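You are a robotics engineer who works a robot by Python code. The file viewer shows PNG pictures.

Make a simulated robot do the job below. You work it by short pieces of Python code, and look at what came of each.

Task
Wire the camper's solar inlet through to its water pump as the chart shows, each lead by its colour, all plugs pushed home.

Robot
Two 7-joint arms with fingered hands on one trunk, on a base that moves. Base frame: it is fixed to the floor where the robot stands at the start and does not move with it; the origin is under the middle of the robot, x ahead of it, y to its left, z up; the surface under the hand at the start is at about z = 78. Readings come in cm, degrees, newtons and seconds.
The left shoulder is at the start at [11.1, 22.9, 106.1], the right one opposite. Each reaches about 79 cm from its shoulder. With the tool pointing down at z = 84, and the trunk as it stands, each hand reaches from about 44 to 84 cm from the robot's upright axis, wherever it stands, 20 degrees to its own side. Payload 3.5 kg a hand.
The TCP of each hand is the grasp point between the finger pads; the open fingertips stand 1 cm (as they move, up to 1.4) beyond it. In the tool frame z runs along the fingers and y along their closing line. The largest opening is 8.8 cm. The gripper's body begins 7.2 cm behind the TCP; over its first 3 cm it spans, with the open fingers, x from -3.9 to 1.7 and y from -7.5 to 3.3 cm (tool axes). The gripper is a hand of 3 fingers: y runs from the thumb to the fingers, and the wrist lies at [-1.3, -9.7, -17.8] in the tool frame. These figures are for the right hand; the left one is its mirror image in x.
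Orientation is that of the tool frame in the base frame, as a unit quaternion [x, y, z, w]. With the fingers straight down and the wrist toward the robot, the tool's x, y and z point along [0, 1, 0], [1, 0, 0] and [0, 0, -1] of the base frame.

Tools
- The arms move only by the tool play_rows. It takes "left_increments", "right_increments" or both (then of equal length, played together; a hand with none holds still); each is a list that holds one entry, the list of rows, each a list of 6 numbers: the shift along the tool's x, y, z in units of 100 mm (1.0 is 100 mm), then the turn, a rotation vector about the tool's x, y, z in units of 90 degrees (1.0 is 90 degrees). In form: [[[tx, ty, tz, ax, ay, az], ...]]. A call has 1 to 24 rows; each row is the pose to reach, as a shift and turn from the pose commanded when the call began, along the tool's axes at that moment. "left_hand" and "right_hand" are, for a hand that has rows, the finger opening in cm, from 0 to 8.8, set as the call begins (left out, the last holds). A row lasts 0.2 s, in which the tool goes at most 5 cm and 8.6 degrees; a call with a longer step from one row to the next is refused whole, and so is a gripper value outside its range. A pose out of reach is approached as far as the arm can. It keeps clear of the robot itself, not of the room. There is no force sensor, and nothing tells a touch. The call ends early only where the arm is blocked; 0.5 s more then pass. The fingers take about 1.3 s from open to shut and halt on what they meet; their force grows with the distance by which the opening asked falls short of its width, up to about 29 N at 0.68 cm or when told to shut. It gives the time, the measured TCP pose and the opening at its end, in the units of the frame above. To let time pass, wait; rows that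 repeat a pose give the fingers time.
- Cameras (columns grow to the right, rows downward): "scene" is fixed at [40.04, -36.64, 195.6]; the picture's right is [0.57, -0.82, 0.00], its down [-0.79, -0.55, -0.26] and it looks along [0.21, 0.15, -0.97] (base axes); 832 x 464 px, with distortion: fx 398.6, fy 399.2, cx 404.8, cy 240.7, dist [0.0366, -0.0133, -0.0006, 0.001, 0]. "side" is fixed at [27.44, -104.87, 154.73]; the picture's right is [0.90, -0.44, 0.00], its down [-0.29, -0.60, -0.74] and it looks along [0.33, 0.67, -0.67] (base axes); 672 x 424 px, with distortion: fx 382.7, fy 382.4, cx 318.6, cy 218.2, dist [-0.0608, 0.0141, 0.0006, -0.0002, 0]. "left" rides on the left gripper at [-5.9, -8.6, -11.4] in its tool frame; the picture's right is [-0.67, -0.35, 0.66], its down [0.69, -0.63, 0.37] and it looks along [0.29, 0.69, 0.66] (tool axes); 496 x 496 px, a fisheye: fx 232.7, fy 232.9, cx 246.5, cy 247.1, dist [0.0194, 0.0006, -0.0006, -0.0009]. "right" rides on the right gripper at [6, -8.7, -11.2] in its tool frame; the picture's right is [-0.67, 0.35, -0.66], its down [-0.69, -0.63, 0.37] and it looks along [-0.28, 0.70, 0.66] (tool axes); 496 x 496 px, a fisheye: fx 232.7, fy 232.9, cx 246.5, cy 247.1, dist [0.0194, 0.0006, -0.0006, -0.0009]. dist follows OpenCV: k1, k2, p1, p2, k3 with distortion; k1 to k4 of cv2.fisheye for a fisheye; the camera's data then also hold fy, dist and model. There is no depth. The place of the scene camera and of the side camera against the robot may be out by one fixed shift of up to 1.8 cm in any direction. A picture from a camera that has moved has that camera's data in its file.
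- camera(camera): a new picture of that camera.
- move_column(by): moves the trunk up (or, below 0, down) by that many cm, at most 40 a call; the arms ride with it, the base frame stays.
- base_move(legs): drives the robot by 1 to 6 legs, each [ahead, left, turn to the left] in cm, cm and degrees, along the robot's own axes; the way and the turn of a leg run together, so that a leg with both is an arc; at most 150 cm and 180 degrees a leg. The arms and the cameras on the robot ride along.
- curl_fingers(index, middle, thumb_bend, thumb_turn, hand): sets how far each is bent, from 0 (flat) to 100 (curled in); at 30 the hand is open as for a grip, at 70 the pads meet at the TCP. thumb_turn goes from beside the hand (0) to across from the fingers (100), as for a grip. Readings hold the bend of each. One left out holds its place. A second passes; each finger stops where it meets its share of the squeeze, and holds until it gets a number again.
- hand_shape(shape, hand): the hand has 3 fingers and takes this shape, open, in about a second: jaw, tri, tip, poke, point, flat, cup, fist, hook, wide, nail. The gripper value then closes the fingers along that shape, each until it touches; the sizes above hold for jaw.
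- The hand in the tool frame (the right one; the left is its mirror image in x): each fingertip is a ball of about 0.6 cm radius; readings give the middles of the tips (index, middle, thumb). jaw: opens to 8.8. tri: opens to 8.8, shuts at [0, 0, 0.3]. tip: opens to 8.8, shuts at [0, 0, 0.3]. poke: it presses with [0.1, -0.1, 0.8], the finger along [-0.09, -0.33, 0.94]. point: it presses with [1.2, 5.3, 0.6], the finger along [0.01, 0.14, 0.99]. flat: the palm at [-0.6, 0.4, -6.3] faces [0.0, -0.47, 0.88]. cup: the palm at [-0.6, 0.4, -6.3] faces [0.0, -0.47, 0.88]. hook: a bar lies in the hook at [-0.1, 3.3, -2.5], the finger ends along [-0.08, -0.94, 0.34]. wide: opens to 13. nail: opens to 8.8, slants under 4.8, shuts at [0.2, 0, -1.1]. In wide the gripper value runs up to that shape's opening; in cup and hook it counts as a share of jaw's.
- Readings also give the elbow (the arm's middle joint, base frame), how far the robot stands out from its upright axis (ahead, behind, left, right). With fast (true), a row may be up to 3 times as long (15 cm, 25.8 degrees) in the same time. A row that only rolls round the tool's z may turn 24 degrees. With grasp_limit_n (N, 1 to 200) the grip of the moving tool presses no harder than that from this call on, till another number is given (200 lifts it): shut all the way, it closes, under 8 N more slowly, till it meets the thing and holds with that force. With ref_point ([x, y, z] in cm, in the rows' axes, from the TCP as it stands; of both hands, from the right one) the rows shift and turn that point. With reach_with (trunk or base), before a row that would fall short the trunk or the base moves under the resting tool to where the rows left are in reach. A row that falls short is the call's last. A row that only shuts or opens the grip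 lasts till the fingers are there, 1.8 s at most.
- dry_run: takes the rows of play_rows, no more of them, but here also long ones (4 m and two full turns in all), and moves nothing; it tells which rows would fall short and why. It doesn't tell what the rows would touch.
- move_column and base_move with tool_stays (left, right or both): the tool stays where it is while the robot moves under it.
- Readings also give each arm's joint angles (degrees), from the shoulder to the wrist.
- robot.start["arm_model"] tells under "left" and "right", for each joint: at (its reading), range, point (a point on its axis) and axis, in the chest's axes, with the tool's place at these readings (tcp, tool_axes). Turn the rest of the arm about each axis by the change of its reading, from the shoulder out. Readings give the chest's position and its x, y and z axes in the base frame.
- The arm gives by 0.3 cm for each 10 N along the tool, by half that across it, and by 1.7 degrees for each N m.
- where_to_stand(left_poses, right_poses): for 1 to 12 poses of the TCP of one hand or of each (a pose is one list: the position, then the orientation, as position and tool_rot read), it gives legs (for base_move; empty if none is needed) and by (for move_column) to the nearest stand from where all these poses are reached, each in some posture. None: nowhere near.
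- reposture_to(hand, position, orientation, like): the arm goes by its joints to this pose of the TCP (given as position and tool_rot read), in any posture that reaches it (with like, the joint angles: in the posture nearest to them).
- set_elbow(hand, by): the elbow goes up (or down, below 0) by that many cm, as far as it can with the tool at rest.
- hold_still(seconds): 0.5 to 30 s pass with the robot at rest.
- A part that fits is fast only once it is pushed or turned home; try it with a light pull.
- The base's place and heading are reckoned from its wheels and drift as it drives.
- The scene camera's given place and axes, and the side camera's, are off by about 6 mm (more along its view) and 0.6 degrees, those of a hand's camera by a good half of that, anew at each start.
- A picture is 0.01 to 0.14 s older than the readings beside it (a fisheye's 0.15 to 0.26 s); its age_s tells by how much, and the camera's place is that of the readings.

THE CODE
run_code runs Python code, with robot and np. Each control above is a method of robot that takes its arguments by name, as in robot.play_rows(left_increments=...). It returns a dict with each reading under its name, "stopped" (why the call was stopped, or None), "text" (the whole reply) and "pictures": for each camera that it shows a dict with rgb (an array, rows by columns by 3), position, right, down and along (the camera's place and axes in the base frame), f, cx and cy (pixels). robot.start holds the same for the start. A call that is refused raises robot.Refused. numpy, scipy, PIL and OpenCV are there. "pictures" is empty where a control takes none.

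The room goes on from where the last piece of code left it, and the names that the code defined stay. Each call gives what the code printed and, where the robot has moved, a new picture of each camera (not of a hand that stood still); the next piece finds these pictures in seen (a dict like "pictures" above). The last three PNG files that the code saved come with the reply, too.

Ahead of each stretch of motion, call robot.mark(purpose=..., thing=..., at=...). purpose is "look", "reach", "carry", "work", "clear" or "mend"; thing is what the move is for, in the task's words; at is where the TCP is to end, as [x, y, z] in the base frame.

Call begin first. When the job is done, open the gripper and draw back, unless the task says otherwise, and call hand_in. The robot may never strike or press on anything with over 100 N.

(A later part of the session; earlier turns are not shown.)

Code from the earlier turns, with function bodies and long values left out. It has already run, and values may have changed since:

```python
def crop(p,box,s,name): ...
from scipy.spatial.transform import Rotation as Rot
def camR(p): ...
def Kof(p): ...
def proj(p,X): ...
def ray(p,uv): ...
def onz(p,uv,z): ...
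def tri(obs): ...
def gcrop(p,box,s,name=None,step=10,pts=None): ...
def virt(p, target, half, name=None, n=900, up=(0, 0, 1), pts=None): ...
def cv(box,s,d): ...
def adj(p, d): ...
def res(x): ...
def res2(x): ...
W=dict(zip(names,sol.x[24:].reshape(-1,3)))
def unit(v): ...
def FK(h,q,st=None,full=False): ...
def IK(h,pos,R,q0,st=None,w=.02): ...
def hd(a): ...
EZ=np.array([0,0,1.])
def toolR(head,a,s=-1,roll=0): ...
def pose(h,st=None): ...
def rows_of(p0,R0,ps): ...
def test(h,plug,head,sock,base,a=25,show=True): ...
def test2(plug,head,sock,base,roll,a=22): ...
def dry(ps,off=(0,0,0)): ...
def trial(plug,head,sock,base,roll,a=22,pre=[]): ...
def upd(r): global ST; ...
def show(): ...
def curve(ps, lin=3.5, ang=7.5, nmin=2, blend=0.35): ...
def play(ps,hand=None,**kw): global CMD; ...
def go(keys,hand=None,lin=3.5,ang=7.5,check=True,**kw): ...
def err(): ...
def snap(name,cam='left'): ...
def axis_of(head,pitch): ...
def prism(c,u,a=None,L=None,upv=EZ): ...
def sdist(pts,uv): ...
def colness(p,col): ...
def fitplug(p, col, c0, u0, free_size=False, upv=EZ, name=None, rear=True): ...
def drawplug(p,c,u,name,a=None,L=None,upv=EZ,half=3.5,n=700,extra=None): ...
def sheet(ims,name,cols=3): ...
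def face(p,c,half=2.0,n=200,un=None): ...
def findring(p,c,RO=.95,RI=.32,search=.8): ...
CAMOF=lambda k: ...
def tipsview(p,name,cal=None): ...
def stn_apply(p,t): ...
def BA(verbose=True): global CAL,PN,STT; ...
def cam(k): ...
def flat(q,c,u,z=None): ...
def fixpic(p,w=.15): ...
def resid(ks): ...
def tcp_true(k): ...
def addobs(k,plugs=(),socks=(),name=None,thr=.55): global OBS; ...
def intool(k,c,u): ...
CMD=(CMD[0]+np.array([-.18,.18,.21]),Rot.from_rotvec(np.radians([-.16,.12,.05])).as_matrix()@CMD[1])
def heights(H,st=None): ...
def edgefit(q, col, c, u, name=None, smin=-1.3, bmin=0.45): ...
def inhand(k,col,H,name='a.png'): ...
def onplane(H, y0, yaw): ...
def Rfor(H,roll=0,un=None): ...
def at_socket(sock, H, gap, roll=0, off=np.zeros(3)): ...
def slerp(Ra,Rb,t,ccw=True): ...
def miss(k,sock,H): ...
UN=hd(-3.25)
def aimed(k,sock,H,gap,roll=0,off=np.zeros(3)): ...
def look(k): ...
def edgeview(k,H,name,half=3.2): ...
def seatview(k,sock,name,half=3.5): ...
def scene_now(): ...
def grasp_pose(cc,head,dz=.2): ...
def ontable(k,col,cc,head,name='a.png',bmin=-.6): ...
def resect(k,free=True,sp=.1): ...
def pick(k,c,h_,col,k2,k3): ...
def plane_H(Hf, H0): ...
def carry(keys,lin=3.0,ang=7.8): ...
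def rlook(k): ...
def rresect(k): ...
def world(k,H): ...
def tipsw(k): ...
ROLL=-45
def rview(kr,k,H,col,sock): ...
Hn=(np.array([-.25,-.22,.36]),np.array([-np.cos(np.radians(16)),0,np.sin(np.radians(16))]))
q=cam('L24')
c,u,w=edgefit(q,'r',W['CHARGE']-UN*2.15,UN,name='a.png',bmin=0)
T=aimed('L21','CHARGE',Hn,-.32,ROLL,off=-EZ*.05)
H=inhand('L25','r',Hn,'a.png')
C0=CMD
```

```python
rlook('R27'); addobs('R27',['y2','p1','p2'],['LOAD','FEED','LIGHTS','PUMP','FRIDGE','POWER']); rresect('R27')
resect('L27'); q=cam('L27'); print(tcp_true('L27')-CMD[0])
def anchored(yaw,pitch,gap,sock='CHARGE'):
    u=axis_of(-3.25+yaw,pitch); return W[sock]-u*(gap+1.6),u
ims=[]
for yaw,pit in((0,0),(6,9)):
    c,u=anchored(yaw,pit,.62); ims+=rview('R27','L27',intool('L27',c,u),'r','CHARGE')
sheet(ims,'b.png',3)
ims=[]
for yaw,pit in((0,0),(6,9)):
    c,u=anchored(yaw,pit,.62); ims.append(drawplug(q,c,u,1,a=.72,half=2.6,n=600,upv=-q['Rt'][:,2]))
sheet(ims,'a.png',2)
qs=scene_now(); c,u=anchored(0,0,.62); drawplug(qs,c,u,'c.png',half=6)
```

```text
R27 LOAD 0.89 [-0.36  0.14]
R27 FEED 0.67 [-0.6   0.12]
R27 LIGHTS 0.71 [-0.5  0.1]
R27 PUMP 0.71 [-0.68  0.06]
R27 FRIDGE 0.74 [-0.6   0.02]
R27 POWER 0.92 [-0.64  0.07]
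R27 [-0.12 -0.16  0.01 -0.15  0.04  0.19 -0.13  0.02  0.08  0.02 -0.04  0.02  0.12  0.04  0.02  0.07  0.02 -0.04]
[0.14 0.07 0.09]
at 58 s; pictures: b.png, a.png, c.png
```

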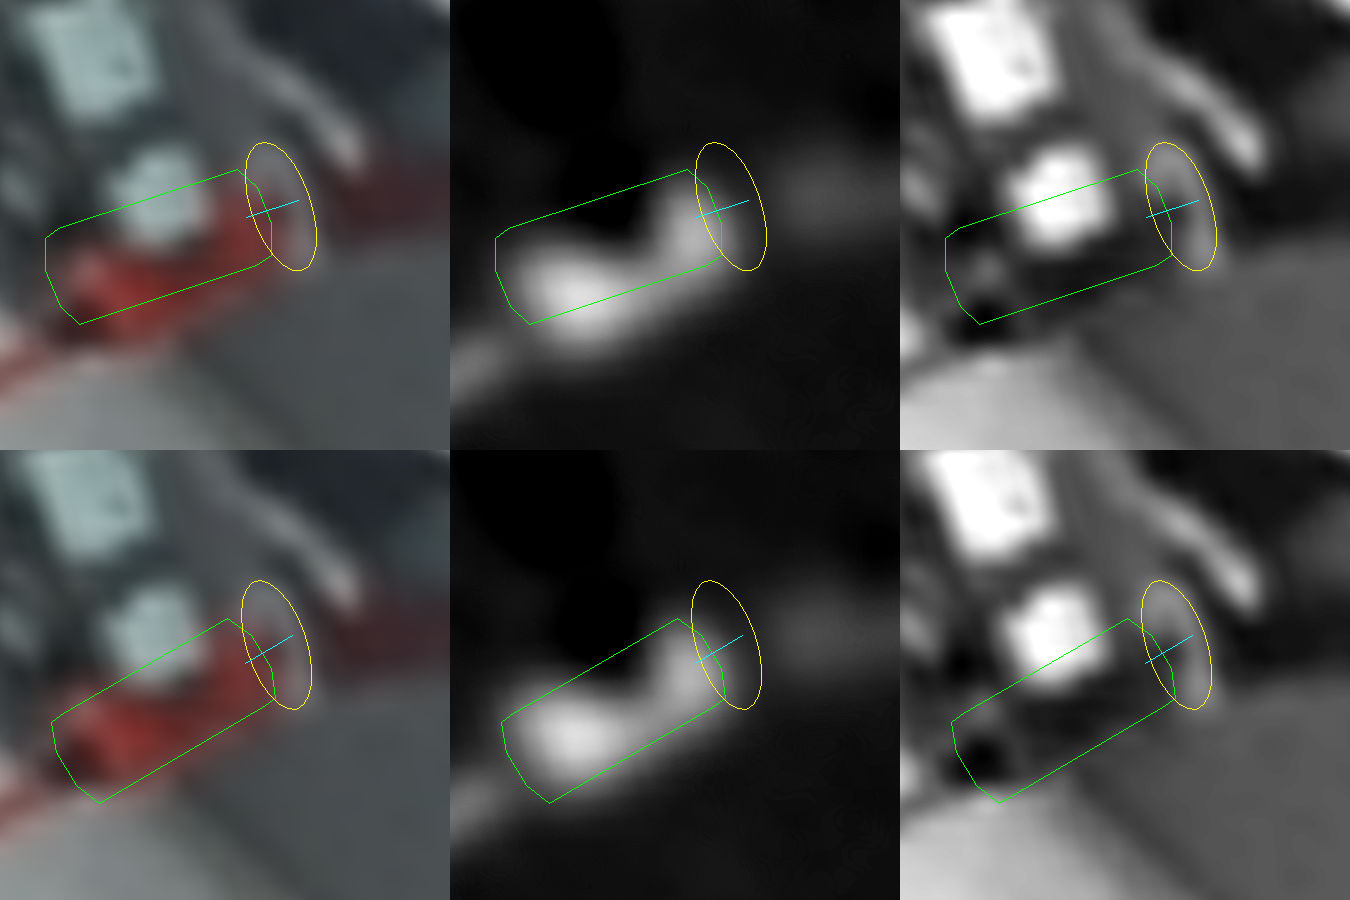

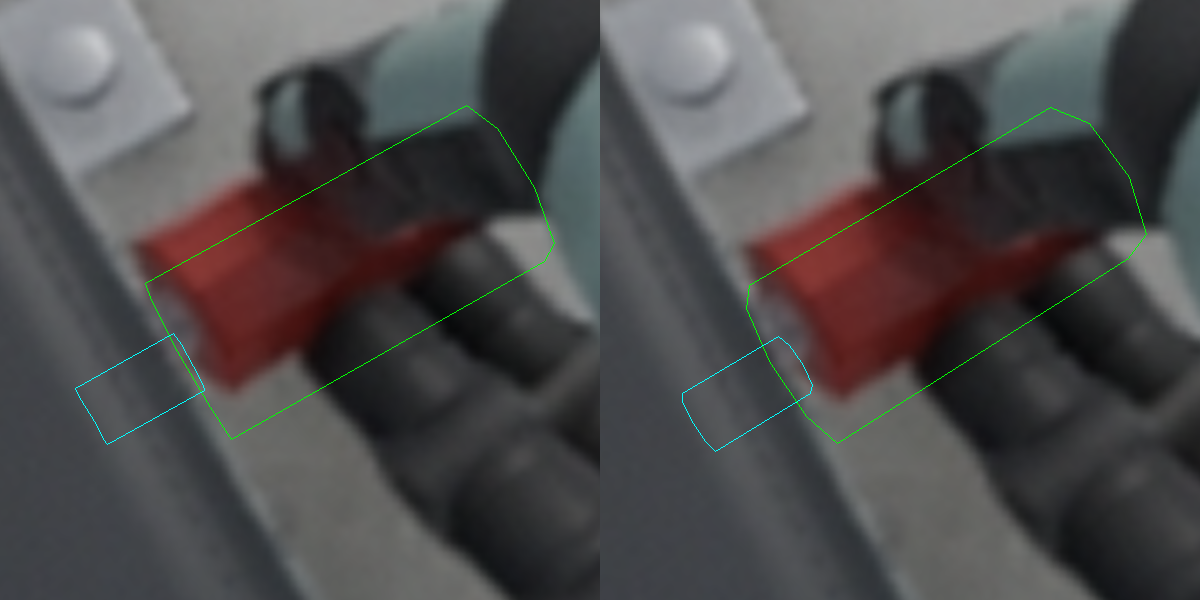

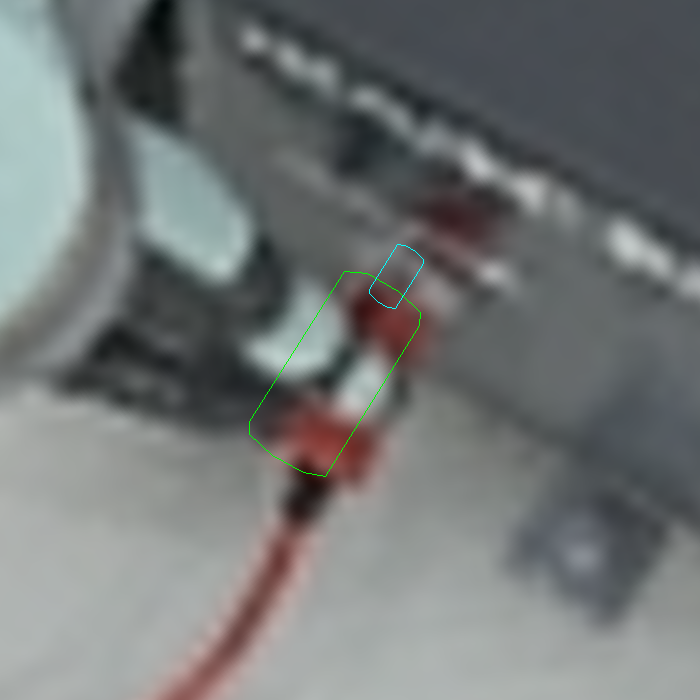

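```python
robot.mark(purpose='mend',thing='red lead, second plug',at=[float(v) for v in CMD[0]])
r=play([(C0[0]+UN*.55,C0[1])]*1)
r=play([(C0[0]+UN*.55,C0[1]),(C0[0]+UN*.55,C0[1])],hand=2.9)
r=play([(C0[0]+UN*.2,C0[1]),(C0[0],C0[1])]); show(); print(err())
look('L28'); resect('L28'); edgeview('L28',Hn,'c.png',half=2.6)
rlook('R28'); addobs('R28',['y2','p1','p2'],['LOAD','FEED','LIGHTS','PUMP','FRIDGE','POWER']); rresect('R28')
c,u=anchored(0,0,.62); sheet(rview('R28','L28',intool('L28',c,u),'r','CHARGE'),'b.png',3)
```

```text
t 61.4 pos [77.53, -16.1, 82.86] open 2.95 q [103.6, 59.5, -95.2, 64.5, 128.6, -72.3, 141.0] elbow [44.97, -1.58, 108.02] tips [[-0.5, 1.97, 0.3], [0.89, 1.96, 0.29], [-0.04, -2.12, 0.25]]
(array([0.12, 0.04, 0.01]), array([ 0.13,  0.04, -0.07]))
R28 LOAD 0.9 [-0.36  0.14]
R28 FEED 0.66 [-0.6   0.12]
R28 LIGHTS 0.71 [-0.44  0.1 ]
R28 PUMP 0.7 [-0.68  0.06]
R28 FRIDGE 0.75 [-0.65 -0.04]
R28 POWER 0.92 [-0.66 -0.03]
R28 [-0.13 -0.18  0.03 -0.04  0.01  0.06 -0.1   0.04  0.09  0.02 -0.09  0.01  0.12  0.01  0.06  0.08  0.   -0.01]
at 61 s; pictures: scene, left, side, c.png, b.png
```

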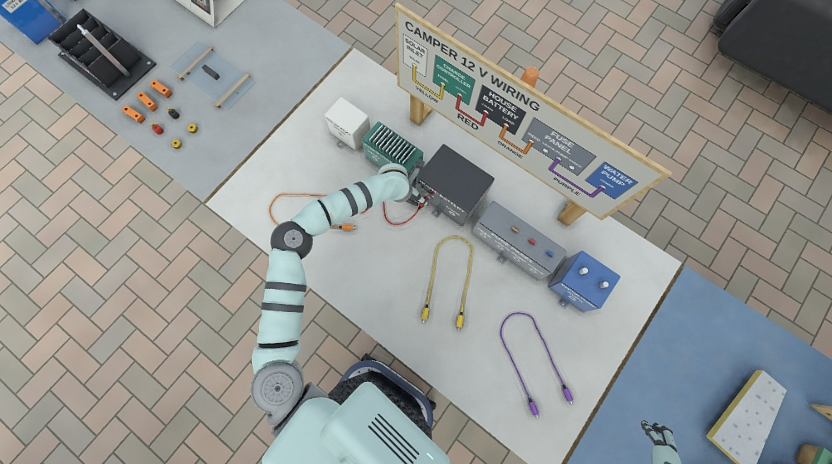

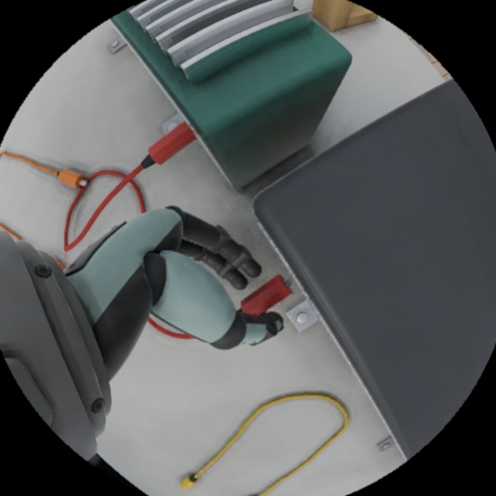

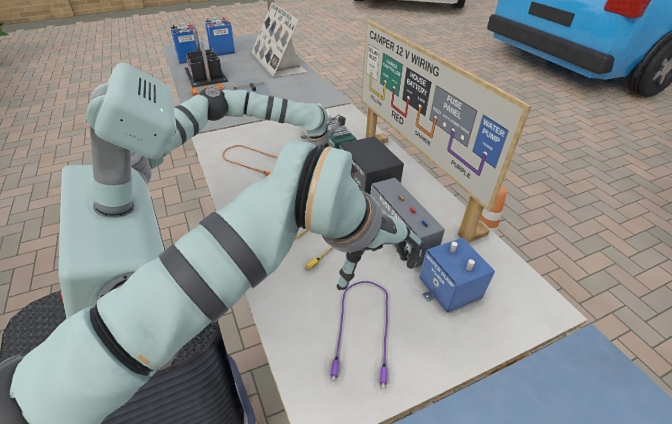

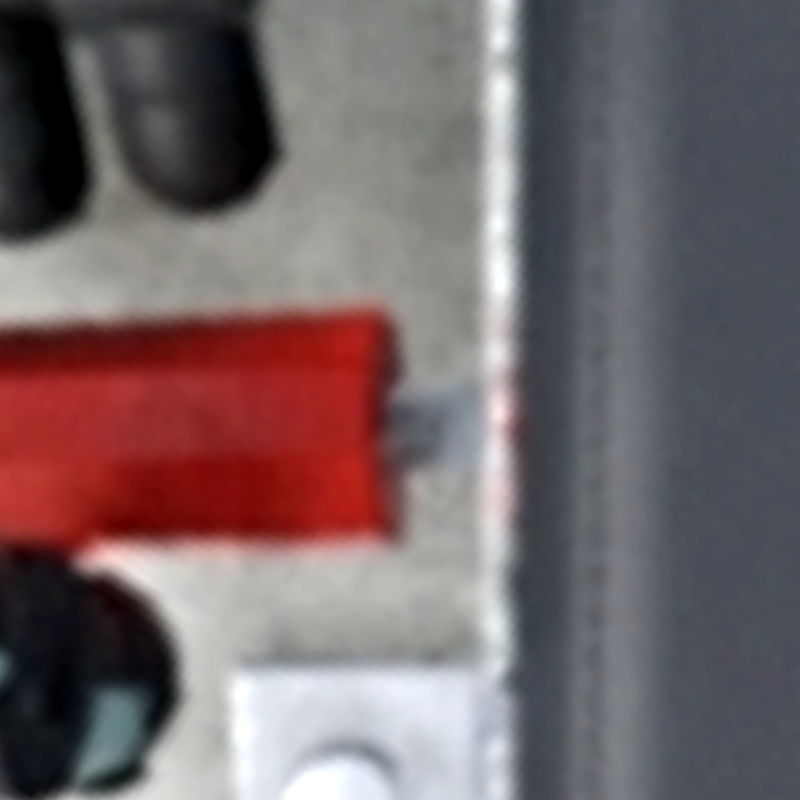

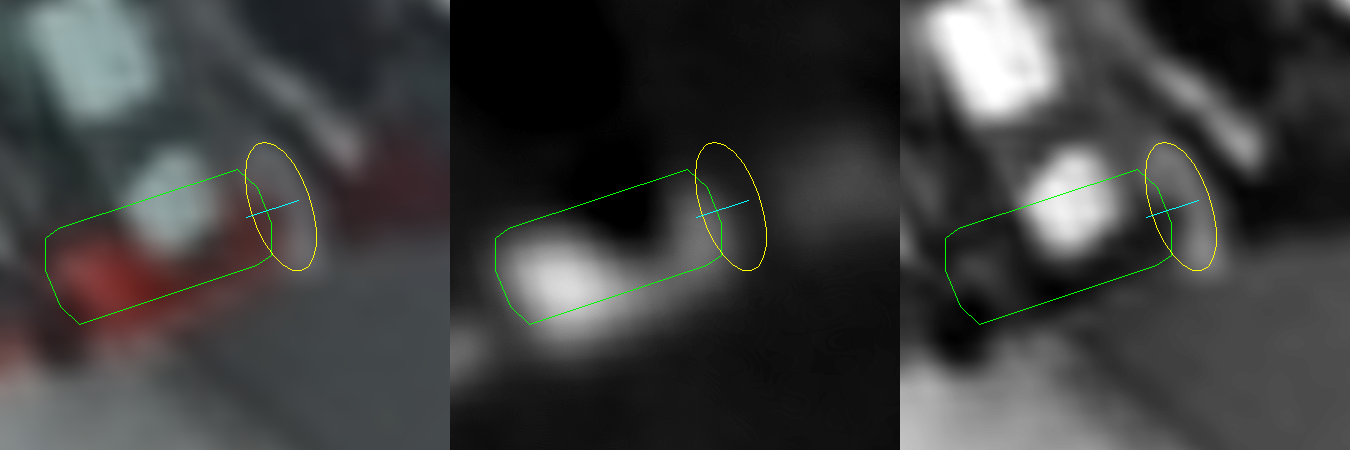

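```python
TB=np.array([.18,.2,.03])   # true minus commanded place, here
def lean_H(a,c): return np.array(c,float),np.array([-np.cos(np.radians(a)),0,np.sin(np.radians(a))])
def hold_pose(H,mouth,gap,yaw,pit,roll):
    # commanded TCP pose for a plug held as H whose front is gap cm before the mouth, tilted by yaw and pit
    R0=Rfor(H,roll); u=axis_of(-3.25+yaw,pit); ax=np.cross(UN,u); Rt=Rot.from_rotvec(ax).as_matrix()@R0
    return mouth-u*(gap+1.6)-Rt@H[0]-TB,Rt
Hn=lean_H(10,(-.2,-.22,.26)); ROLL=-20
T=hold_pose(Hn,W['CHARGE'],.66,1.5,5,ROLL); print(T[0]-CMD[0])
T2=hold_pose(Hn,W['CHARGE'],.66,0,0,ROLL)
print(robot.dry_run(left_increments=[rows_of(*CMD,curve([CMD,T],1,6)+[T2,(T2[0]+UN*1.4,T2[1])])])['text'])
r=go([T],lin=.8,ang=6); show(); print(err())
look('L29'); resect('L29'); edgeview('L29',Hn,'c.png',half=2.8)
rlook('R29'); addobs('R29',['y2','p1','p2'],['LOAD','FEED','LIGHTS','PUMP','FRIDGE','POWER']); rresect('R29')
c,u=anchored(1.5,5,.66); sheet(rview('R29','L29',intool('L29',c,u),'r','CHARGE'),'b.png',3)
Hf=inhand('L29','r',Hn,'a.png'); print(Hf,heights(Hf))
```

```text
[ 0.06 -0.14 -0.06]
every row is in reach
left fingertips at the last pose, as now bent (base frame): [[79.6, -14.5, 82.1], [78.2, -14.5, 81.9], [78.9, -18.4, 83.6]]
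t 63.0 pos [77.49, -16.26, 82.91] open 2.96 q [112.7, 51.2, -106.6, 67.7, 114.7, -83.2, 158.9] elbow [46.65, -6.43, 110.5] tips [[-0.5, 1.97, 0.3], [0.89, 1.96, 0.29], [-0.04, -2.12, 0.25]]
(array([0.02, 0.02, 0.12]), array([ 0.24, -0.29, -0.12]))
R29 LOAD 0.9 [-0.35  0.09]
R29 FEED 0.69 [-0.58  0.06]
R29 LIGHTS 0.75 [-0.46 -0.01]
R29 PUMP 0.7 [-0.66  0.01]
R29 FRIDGE 0.73 [-0.6  -0.14]
R29 POWER 0.89 [-0.6  -0.12]
R29 [-0.13 -0.18  0.07 -0.05  0.    0.09 -0.09  0.02  0.1  -0.   -0.05  0.03  0.12 -0.02  0.03  0.1  -0.04 -0.01]
half width 0.743
(array([-0.18, -0.27,  0.29]), array([-0.99,  0.05,  0.14])) (array([ 0.03, -0.15,  0.02]), array([ 0.44, -0.94, -0.23]))
at 63 s; pictures: scene, left, side, c.png, b.png, a.png
```

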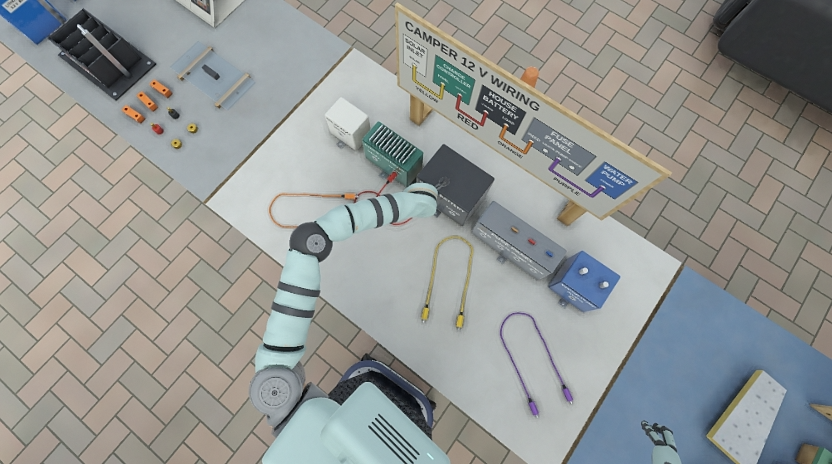

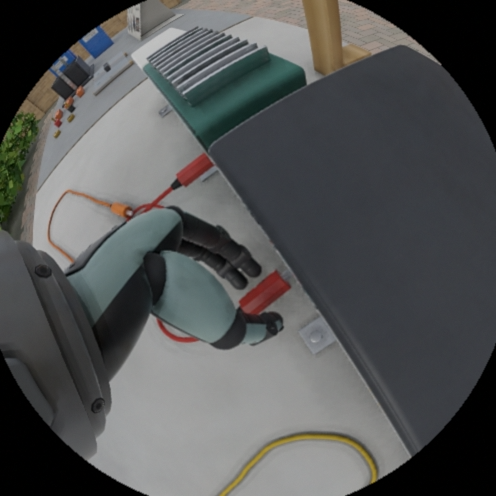

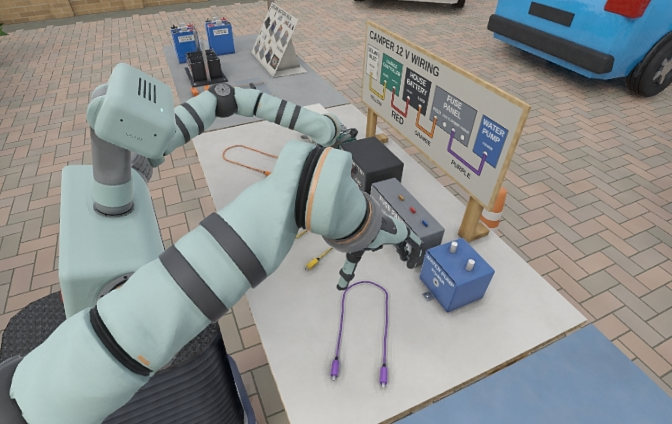

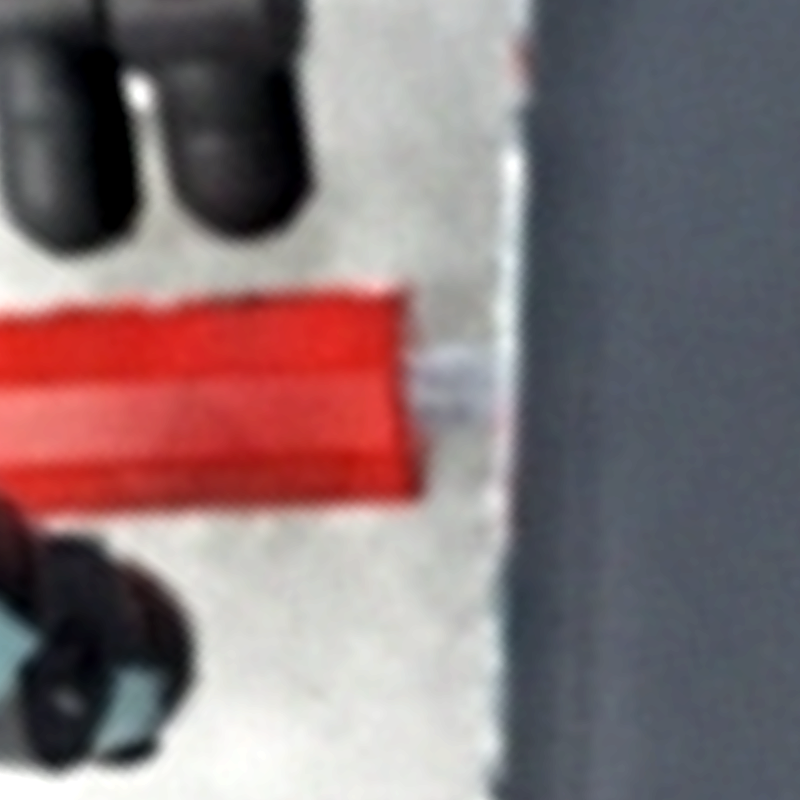

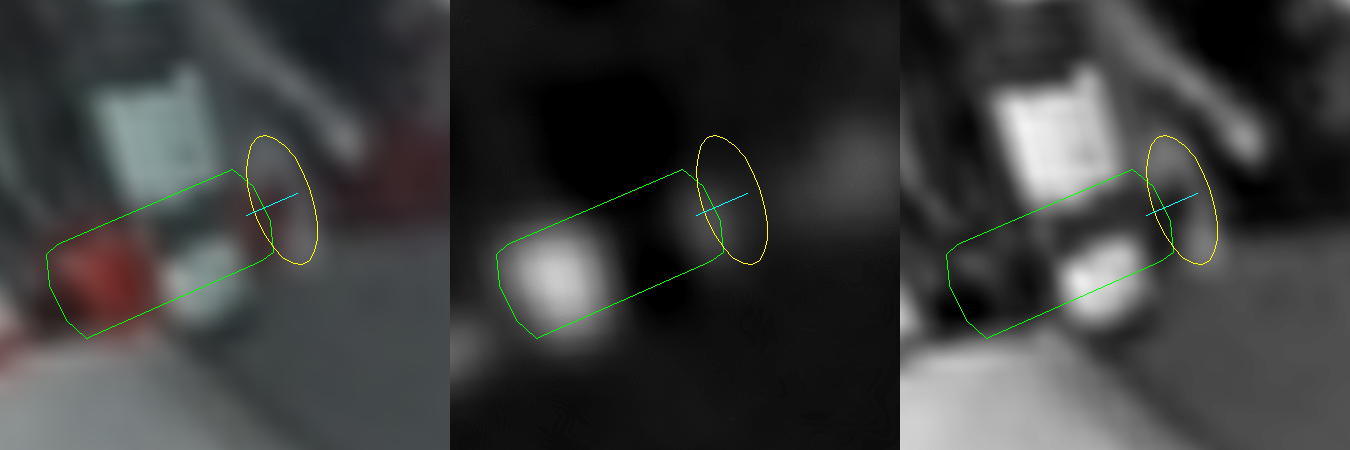

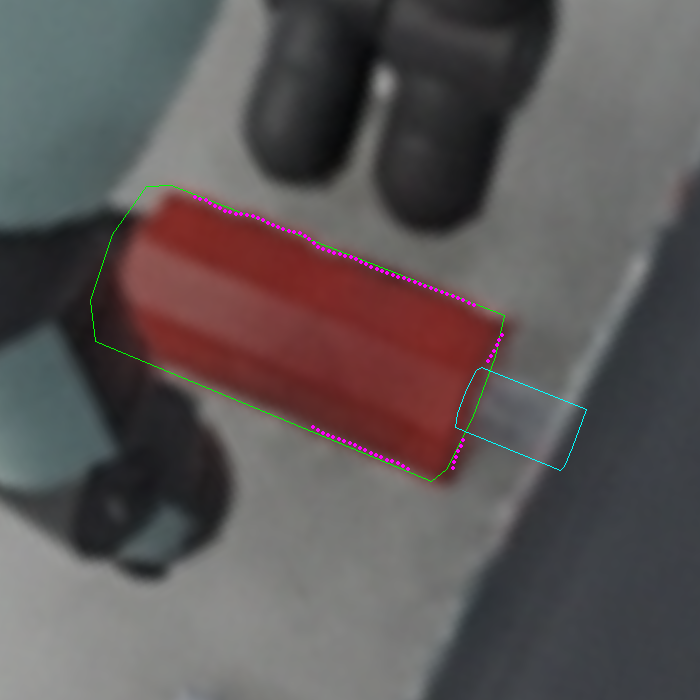

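```python
Hn=lean_H(7.5,(-.2,-.22,.26))
T=hold_pose(Hn,W['CHARGE'],.66,3.5,7.5,ROLL); print(T[0]-CMD[0])
r=play([T,T],hand=0,grasp_limit_n=26); r=play([T]); show(); print(err())
T2=hold_pose(Hn,W['CHARGE'],.62,0,0,ROLL)
r=go([T2],lin=.3,ang=2.5); show(); print(err())
look('L30'); resect('L30'); edgeview('L30',Hn,'c.png',half=2.8)
rlook('R30'); addobs('R30',['y2','p1','p2'],['LOAD','FEED','LIGHTS','PUMP','FRIDGE','POWER']); rresect('R30')
c,u=anchored(0,0,.62); sheet(rview('R30','L30',intool('L30',c,u),'r','CHARGE'),'b.png',3)
```

```text
[ 0.   -0.08 -0.1 ]
t 64.5 pos [77.52, -16.34, 82.66] open 0.97 q [112.7, 50.8, -106.8, 67.3, 115.0, -83.5, 159.9] elbow [46.71, -6.86, 110.47] tips [[-0.48, 0.77, 0.36], [0.86, 0.79, 0.25], [0.02, -1.42, 0.18]]
(array([ 0.05,  0.03, -0.03]), array([ 0.44,  0.02, -0.31]))
t 66.0 pos [77.62, -16.22, 83.0] open 0.65 q [111.3, 46.8, -104.5, 56.6, 123.5, -91.7, 150.0] elbow [47.52, -8.07, 109.58] tips [[-0.48, 0.77, 0.36], [1.0, 0.84, 0.24], [0.11, -1.3, 0.18]]
(array([ 0.09, -0.  , -0.02]), array([ 0.12, -0.29,  0.  ]))
R30 LOAD 0.9 [-0.42  0.07]
R30 FEED 0.66 [-0.67  0.03]
R30 LIGHTS 0.7 [-0.48  0.05]
R30 PUMP 0.72 [-0.7  -0.04]
R30 FRIDGE 0.72 [-0.67 -0.14]
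R30 POWER 0.88 [-0.68 -0.13]
R30 [-0.14 -0.18  0.03 -0.17  0.05  0.22 -0.09  0.03  0.11  0.02 -0.1  -0.03  0.09  0.03  0.03  0.1  -0.01  0.01]
at 66 s; pictures: scene, left, side, c.png, b.png
```

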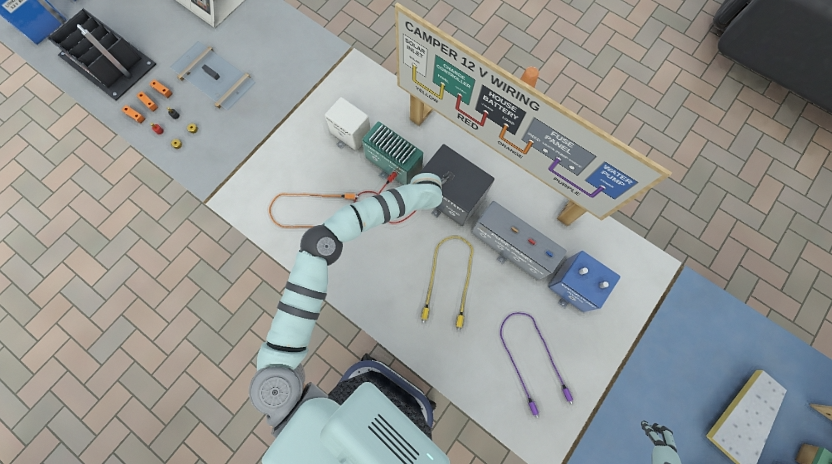

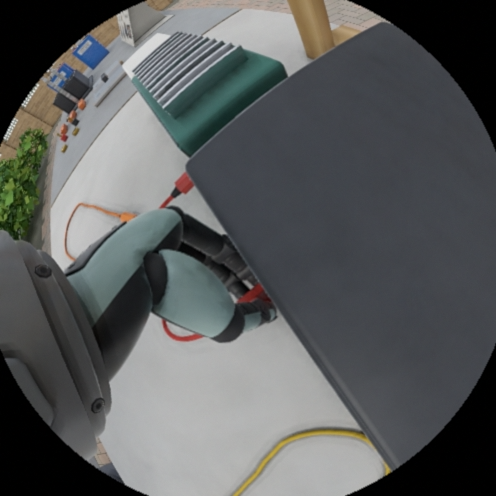

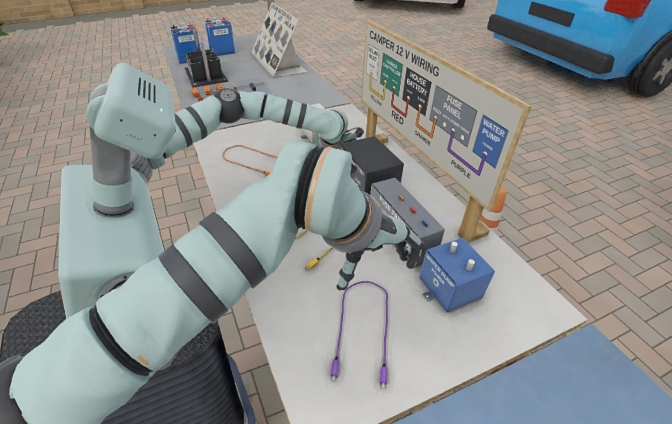

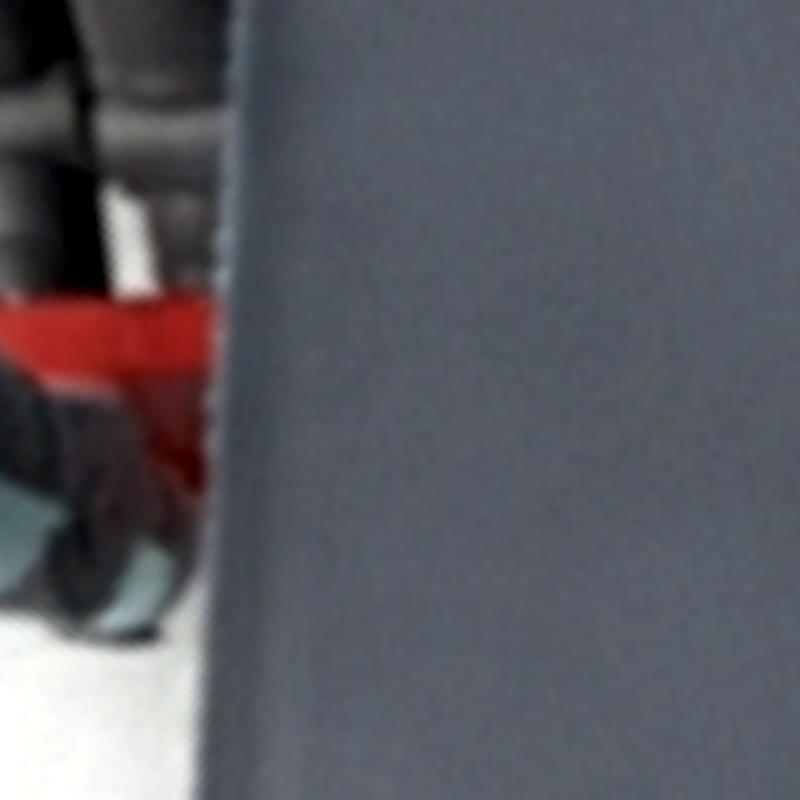

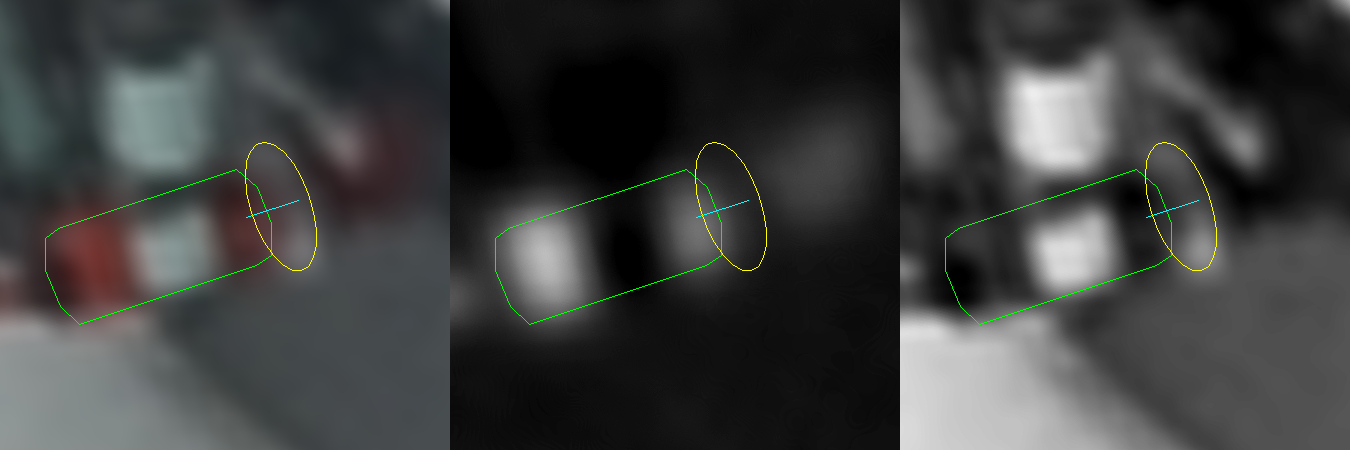

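```python
C0=hold_pose(Hn,W['CHARGE'],.62,0,1.2,ROLL)
robot.mark(purpose='work',thing='red lead, second plug',at=[float(v) for v in C0[0]+UN*.6])
r=play([(C0[0]+UN*s,C0[1]) for s in(.15,.4,.65,.9,1.05,1.05)]); show(); print(err())
look('L31'); resect('L31'); edgeview('L31',Hn,'c.png',half=2.8)
def rcheck(kr,k,sock,col,gaps=(0,),name='b.png',plugs=['y2','p1','p2'],socks=['LOAD','FEED','LIGHTS','PUMP','FRIDGE','POWER']):
    import io,contextlib
    rlook(kr)
    with contextlib.redirect_stdout(io.StringIO()): addobs(kr,plugs,socks); rresect(kr)
    ims=[]
    for g in gaps:
        c,u=anchored(0,0,g,sock); ims+=rview(kr,k,intool(k,c,u),col,sock)
    sheet(ims,name,3)
rcheck('R31','L31','CHARGE','r',(0,.62))
```

```text
t 67.3 pos [78.34, -16.19, 83.0] open 0.63 q [110.5, 45.1, -103.9, 53.1, 123.0, -91.1, 148.4] elbow [47.59, -9.16, 108.99] tips [[-0.48, 0.77, 0.36], [0.94, 0.87, 0.27], [0.22, -1.32, 0.22]]
(array([-0.24,  0.09,  0.03]), array([ 0.17, -0.04, -0.06]))
at 67 s; pictures: scene, left, side, c.png, b.png
```

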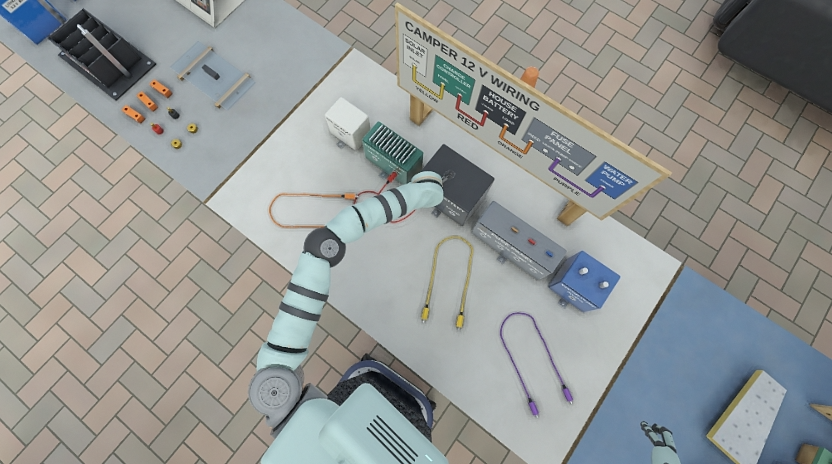

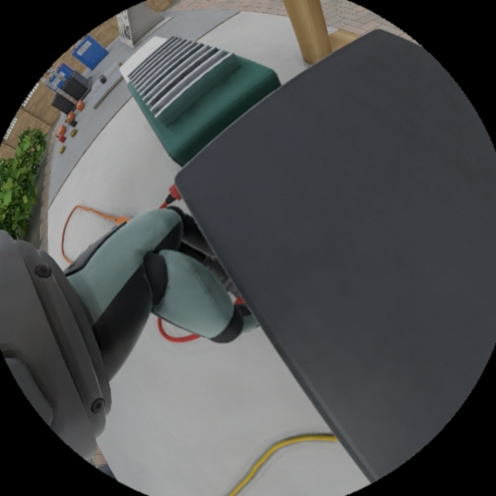

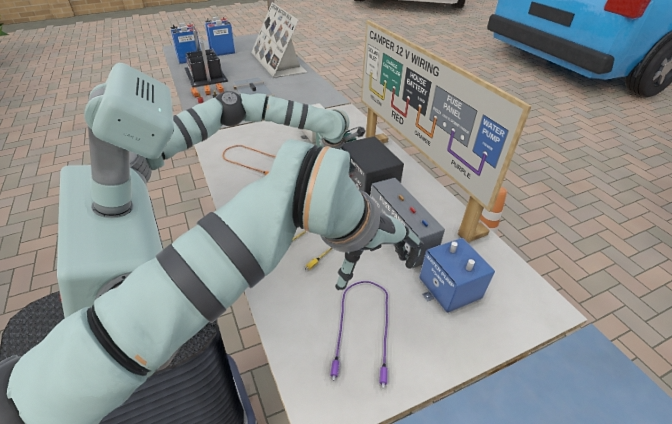

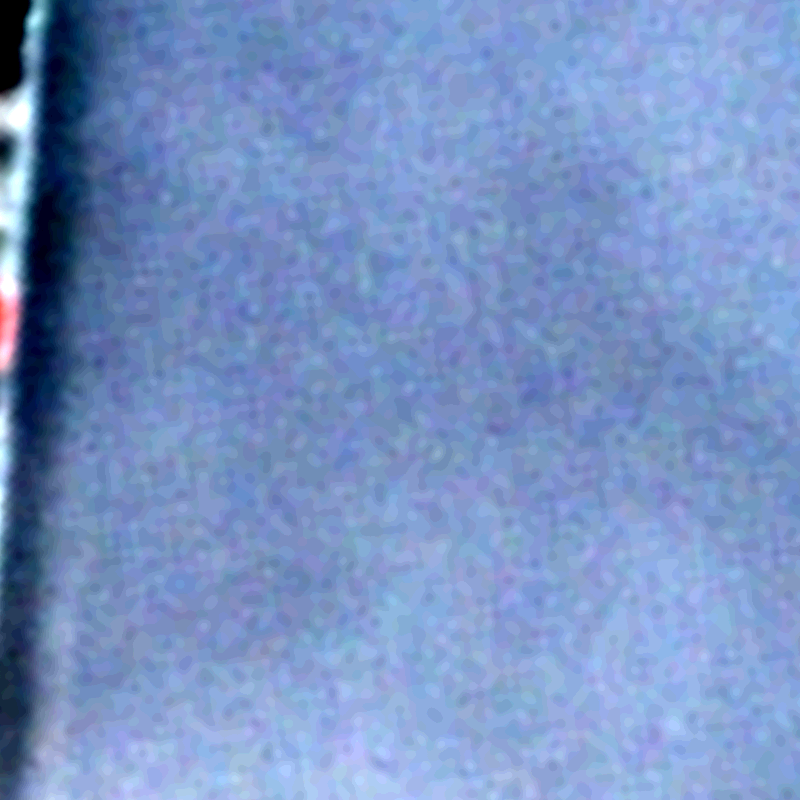

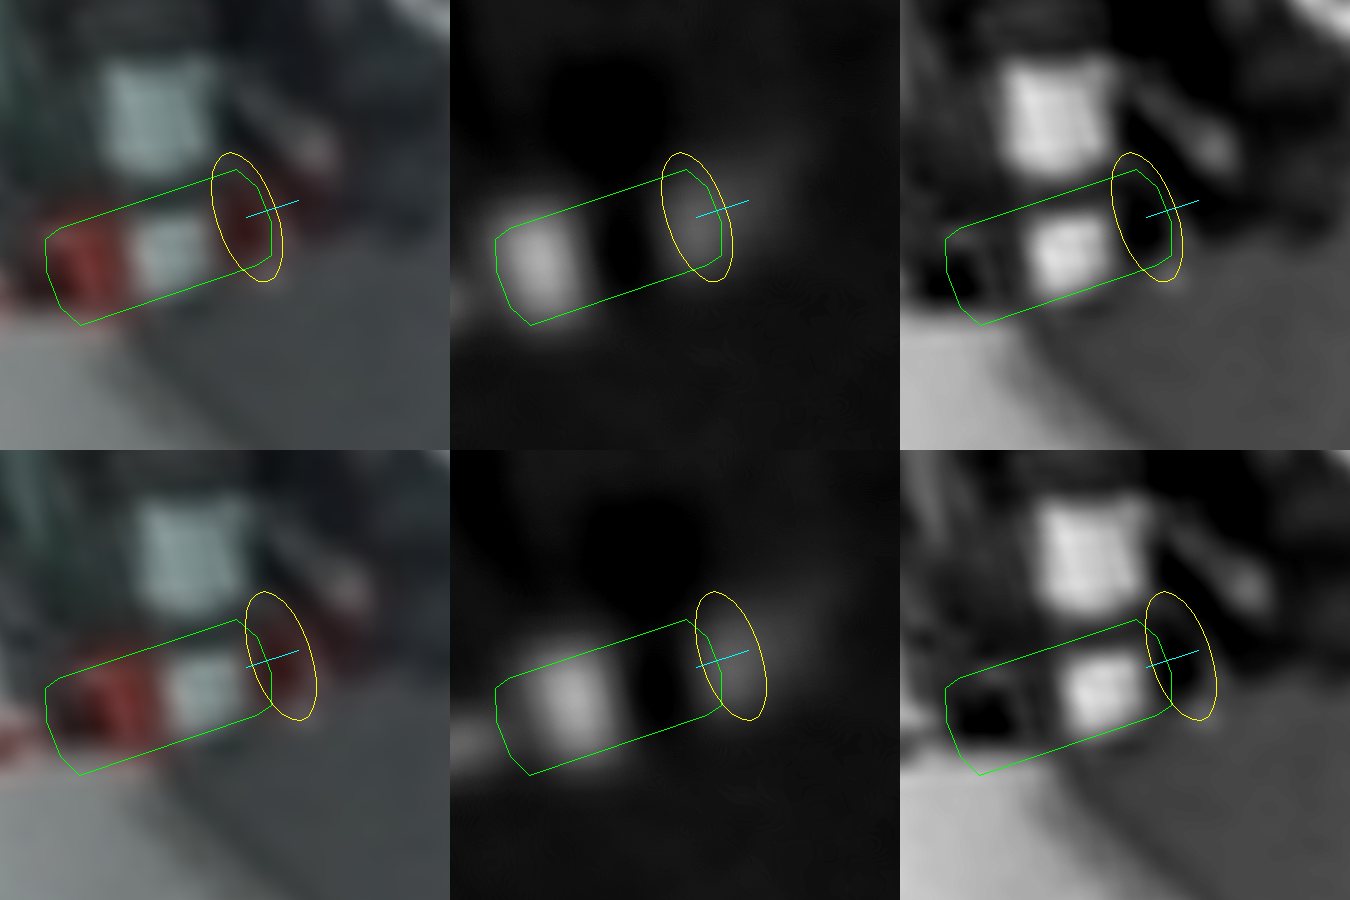

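```python
r=play([(C0[0]+UN*s,C0[1]) for s in(1.2,1.3,1.3)]); show(); print(err())
look('L32'); resect('L32'); rcheck('R32','L32','CHARGE','r',(0,),'a.png')
r=play([(C0[0]+UN*s,C0[1]) for s in(.95,.65,.5)]); show(); print(err())
look('L33'); resect('L33'); rcheck('R33','L33','CHARGE','r',(0,),'b.png')
```

```text
t 68.0 pos [78.47, -16.19, 83.12] open 0.59 q [110.3, 44.5, -103.7, 52.0, 123.2, -91.4, 147.9] elbow [47.95, -9.12, 108.67] tips [[-0.48, 0.77, 0.36], [0.94, 0.87, 0.27], [0.34, -1.34, 0.19]]
(array([-0.36,  0.1 ,  0.15]), array([0.05, 0.2 , 0.  ]))
t 69.0 pos [78.23, -16.31, 83.08] open 0.58 q [111.4, 45.9, -105.9, 55.4, 123.4, -89.5, 149.1] elbow [47.63, -8.82, 109.48] tips [[-0.52, 0.77, 0.36], [0.94, 0.87, 0.27], [0.14, -1.25, 0.26]]
(array([ 0.2 , -0.06,  0.11]), array([ 0.05, -0.15, -0.05]))
at 69 s; pictures: scene, side, a.png, b.png
```

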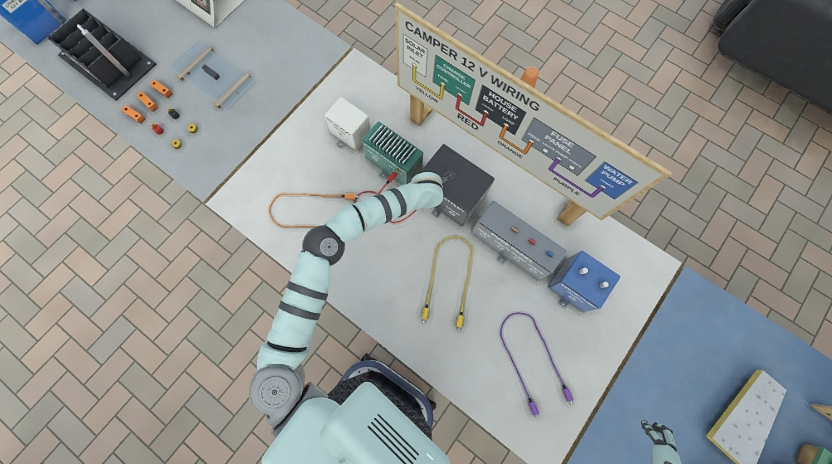

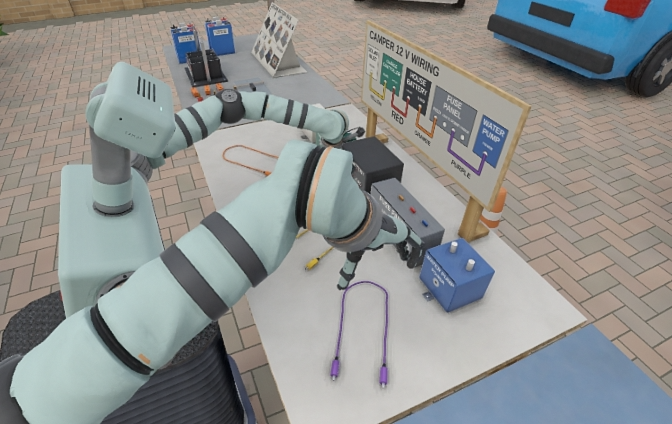

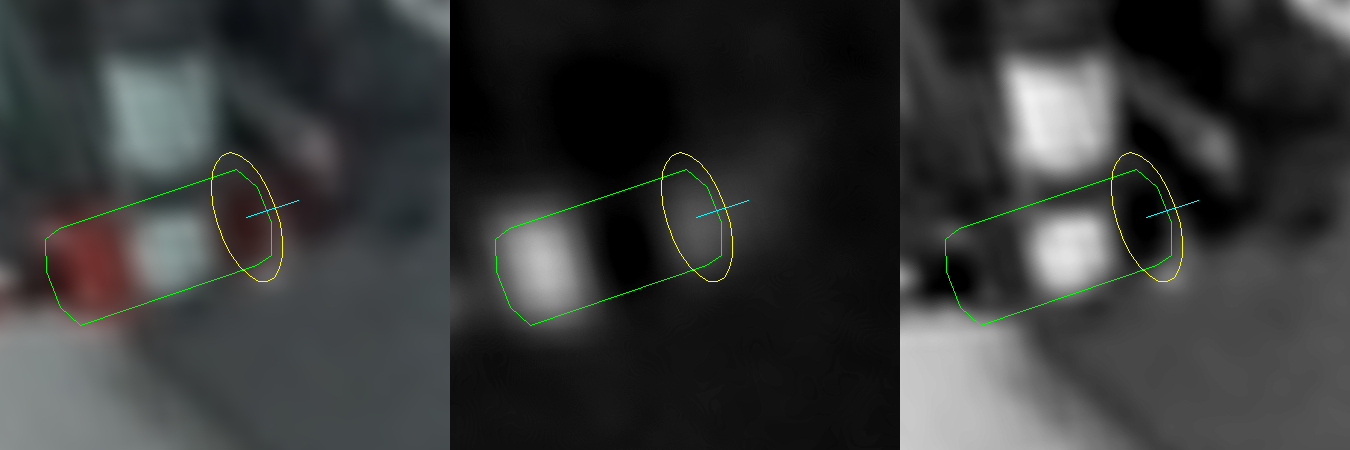

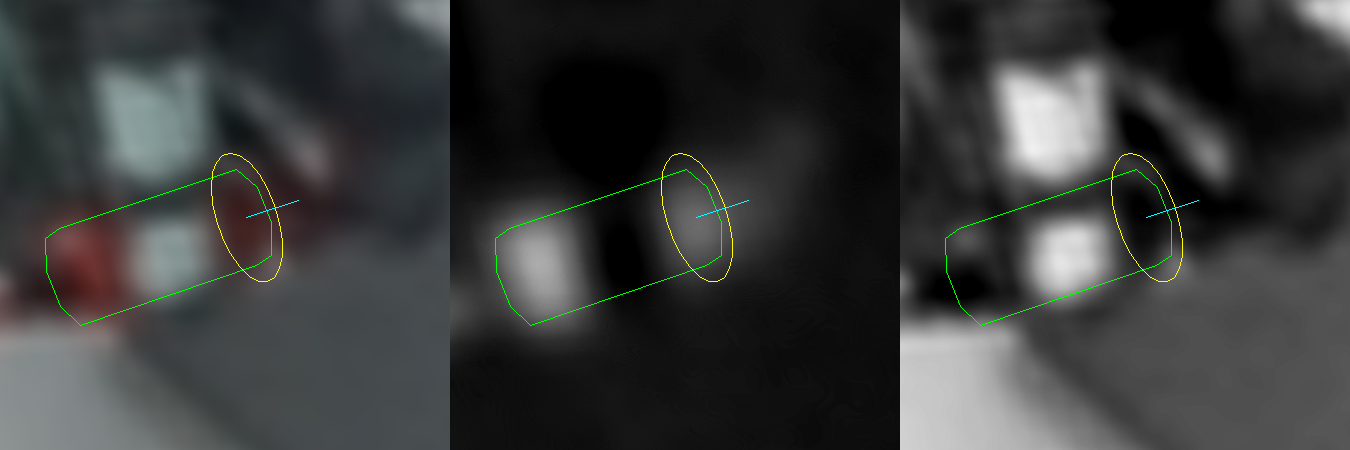

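```python
robot.mark(purpose='clear',thing='red lead, second plug',at=[float(v) for v in CMD[0]+EZ*4-UN*3])
r=play([(C0[0]+UN*.62,C0[1])]*2,hand=3.0)
up=-CMD[1][:,2]
r=go([(CMD[0]+up*2-UN*.7,CMD[1]),(CMD[0]+up*4-UN*3.0,CMD[1])],lin=2); show(); print(err())
look('L34'); resect('L34'); seatview('L34','CHARGE','a.png')
qs=scene_now(); gcrop(qs,(250,150,490,340),5,'c.png')
```

```text
t 71.7 pos [74.76, -14.81, 86.72] open 3.19 q [117.0, 55.9, -106.9, 71.1, 123.7, -92.0, 155.2] elbow [45.36, -4.97, 113.04] tips [[-0.52, 2.11, 0.35], [0.95, 2.13, 0.32], [0.0, -2.17, 0.23]]
(array([ 0.13, -0.12,  0.04]), array([ 0.05, -0.27, -0.03]))
at 72 s; pictures: scene, left, side, a.png, c.png
```

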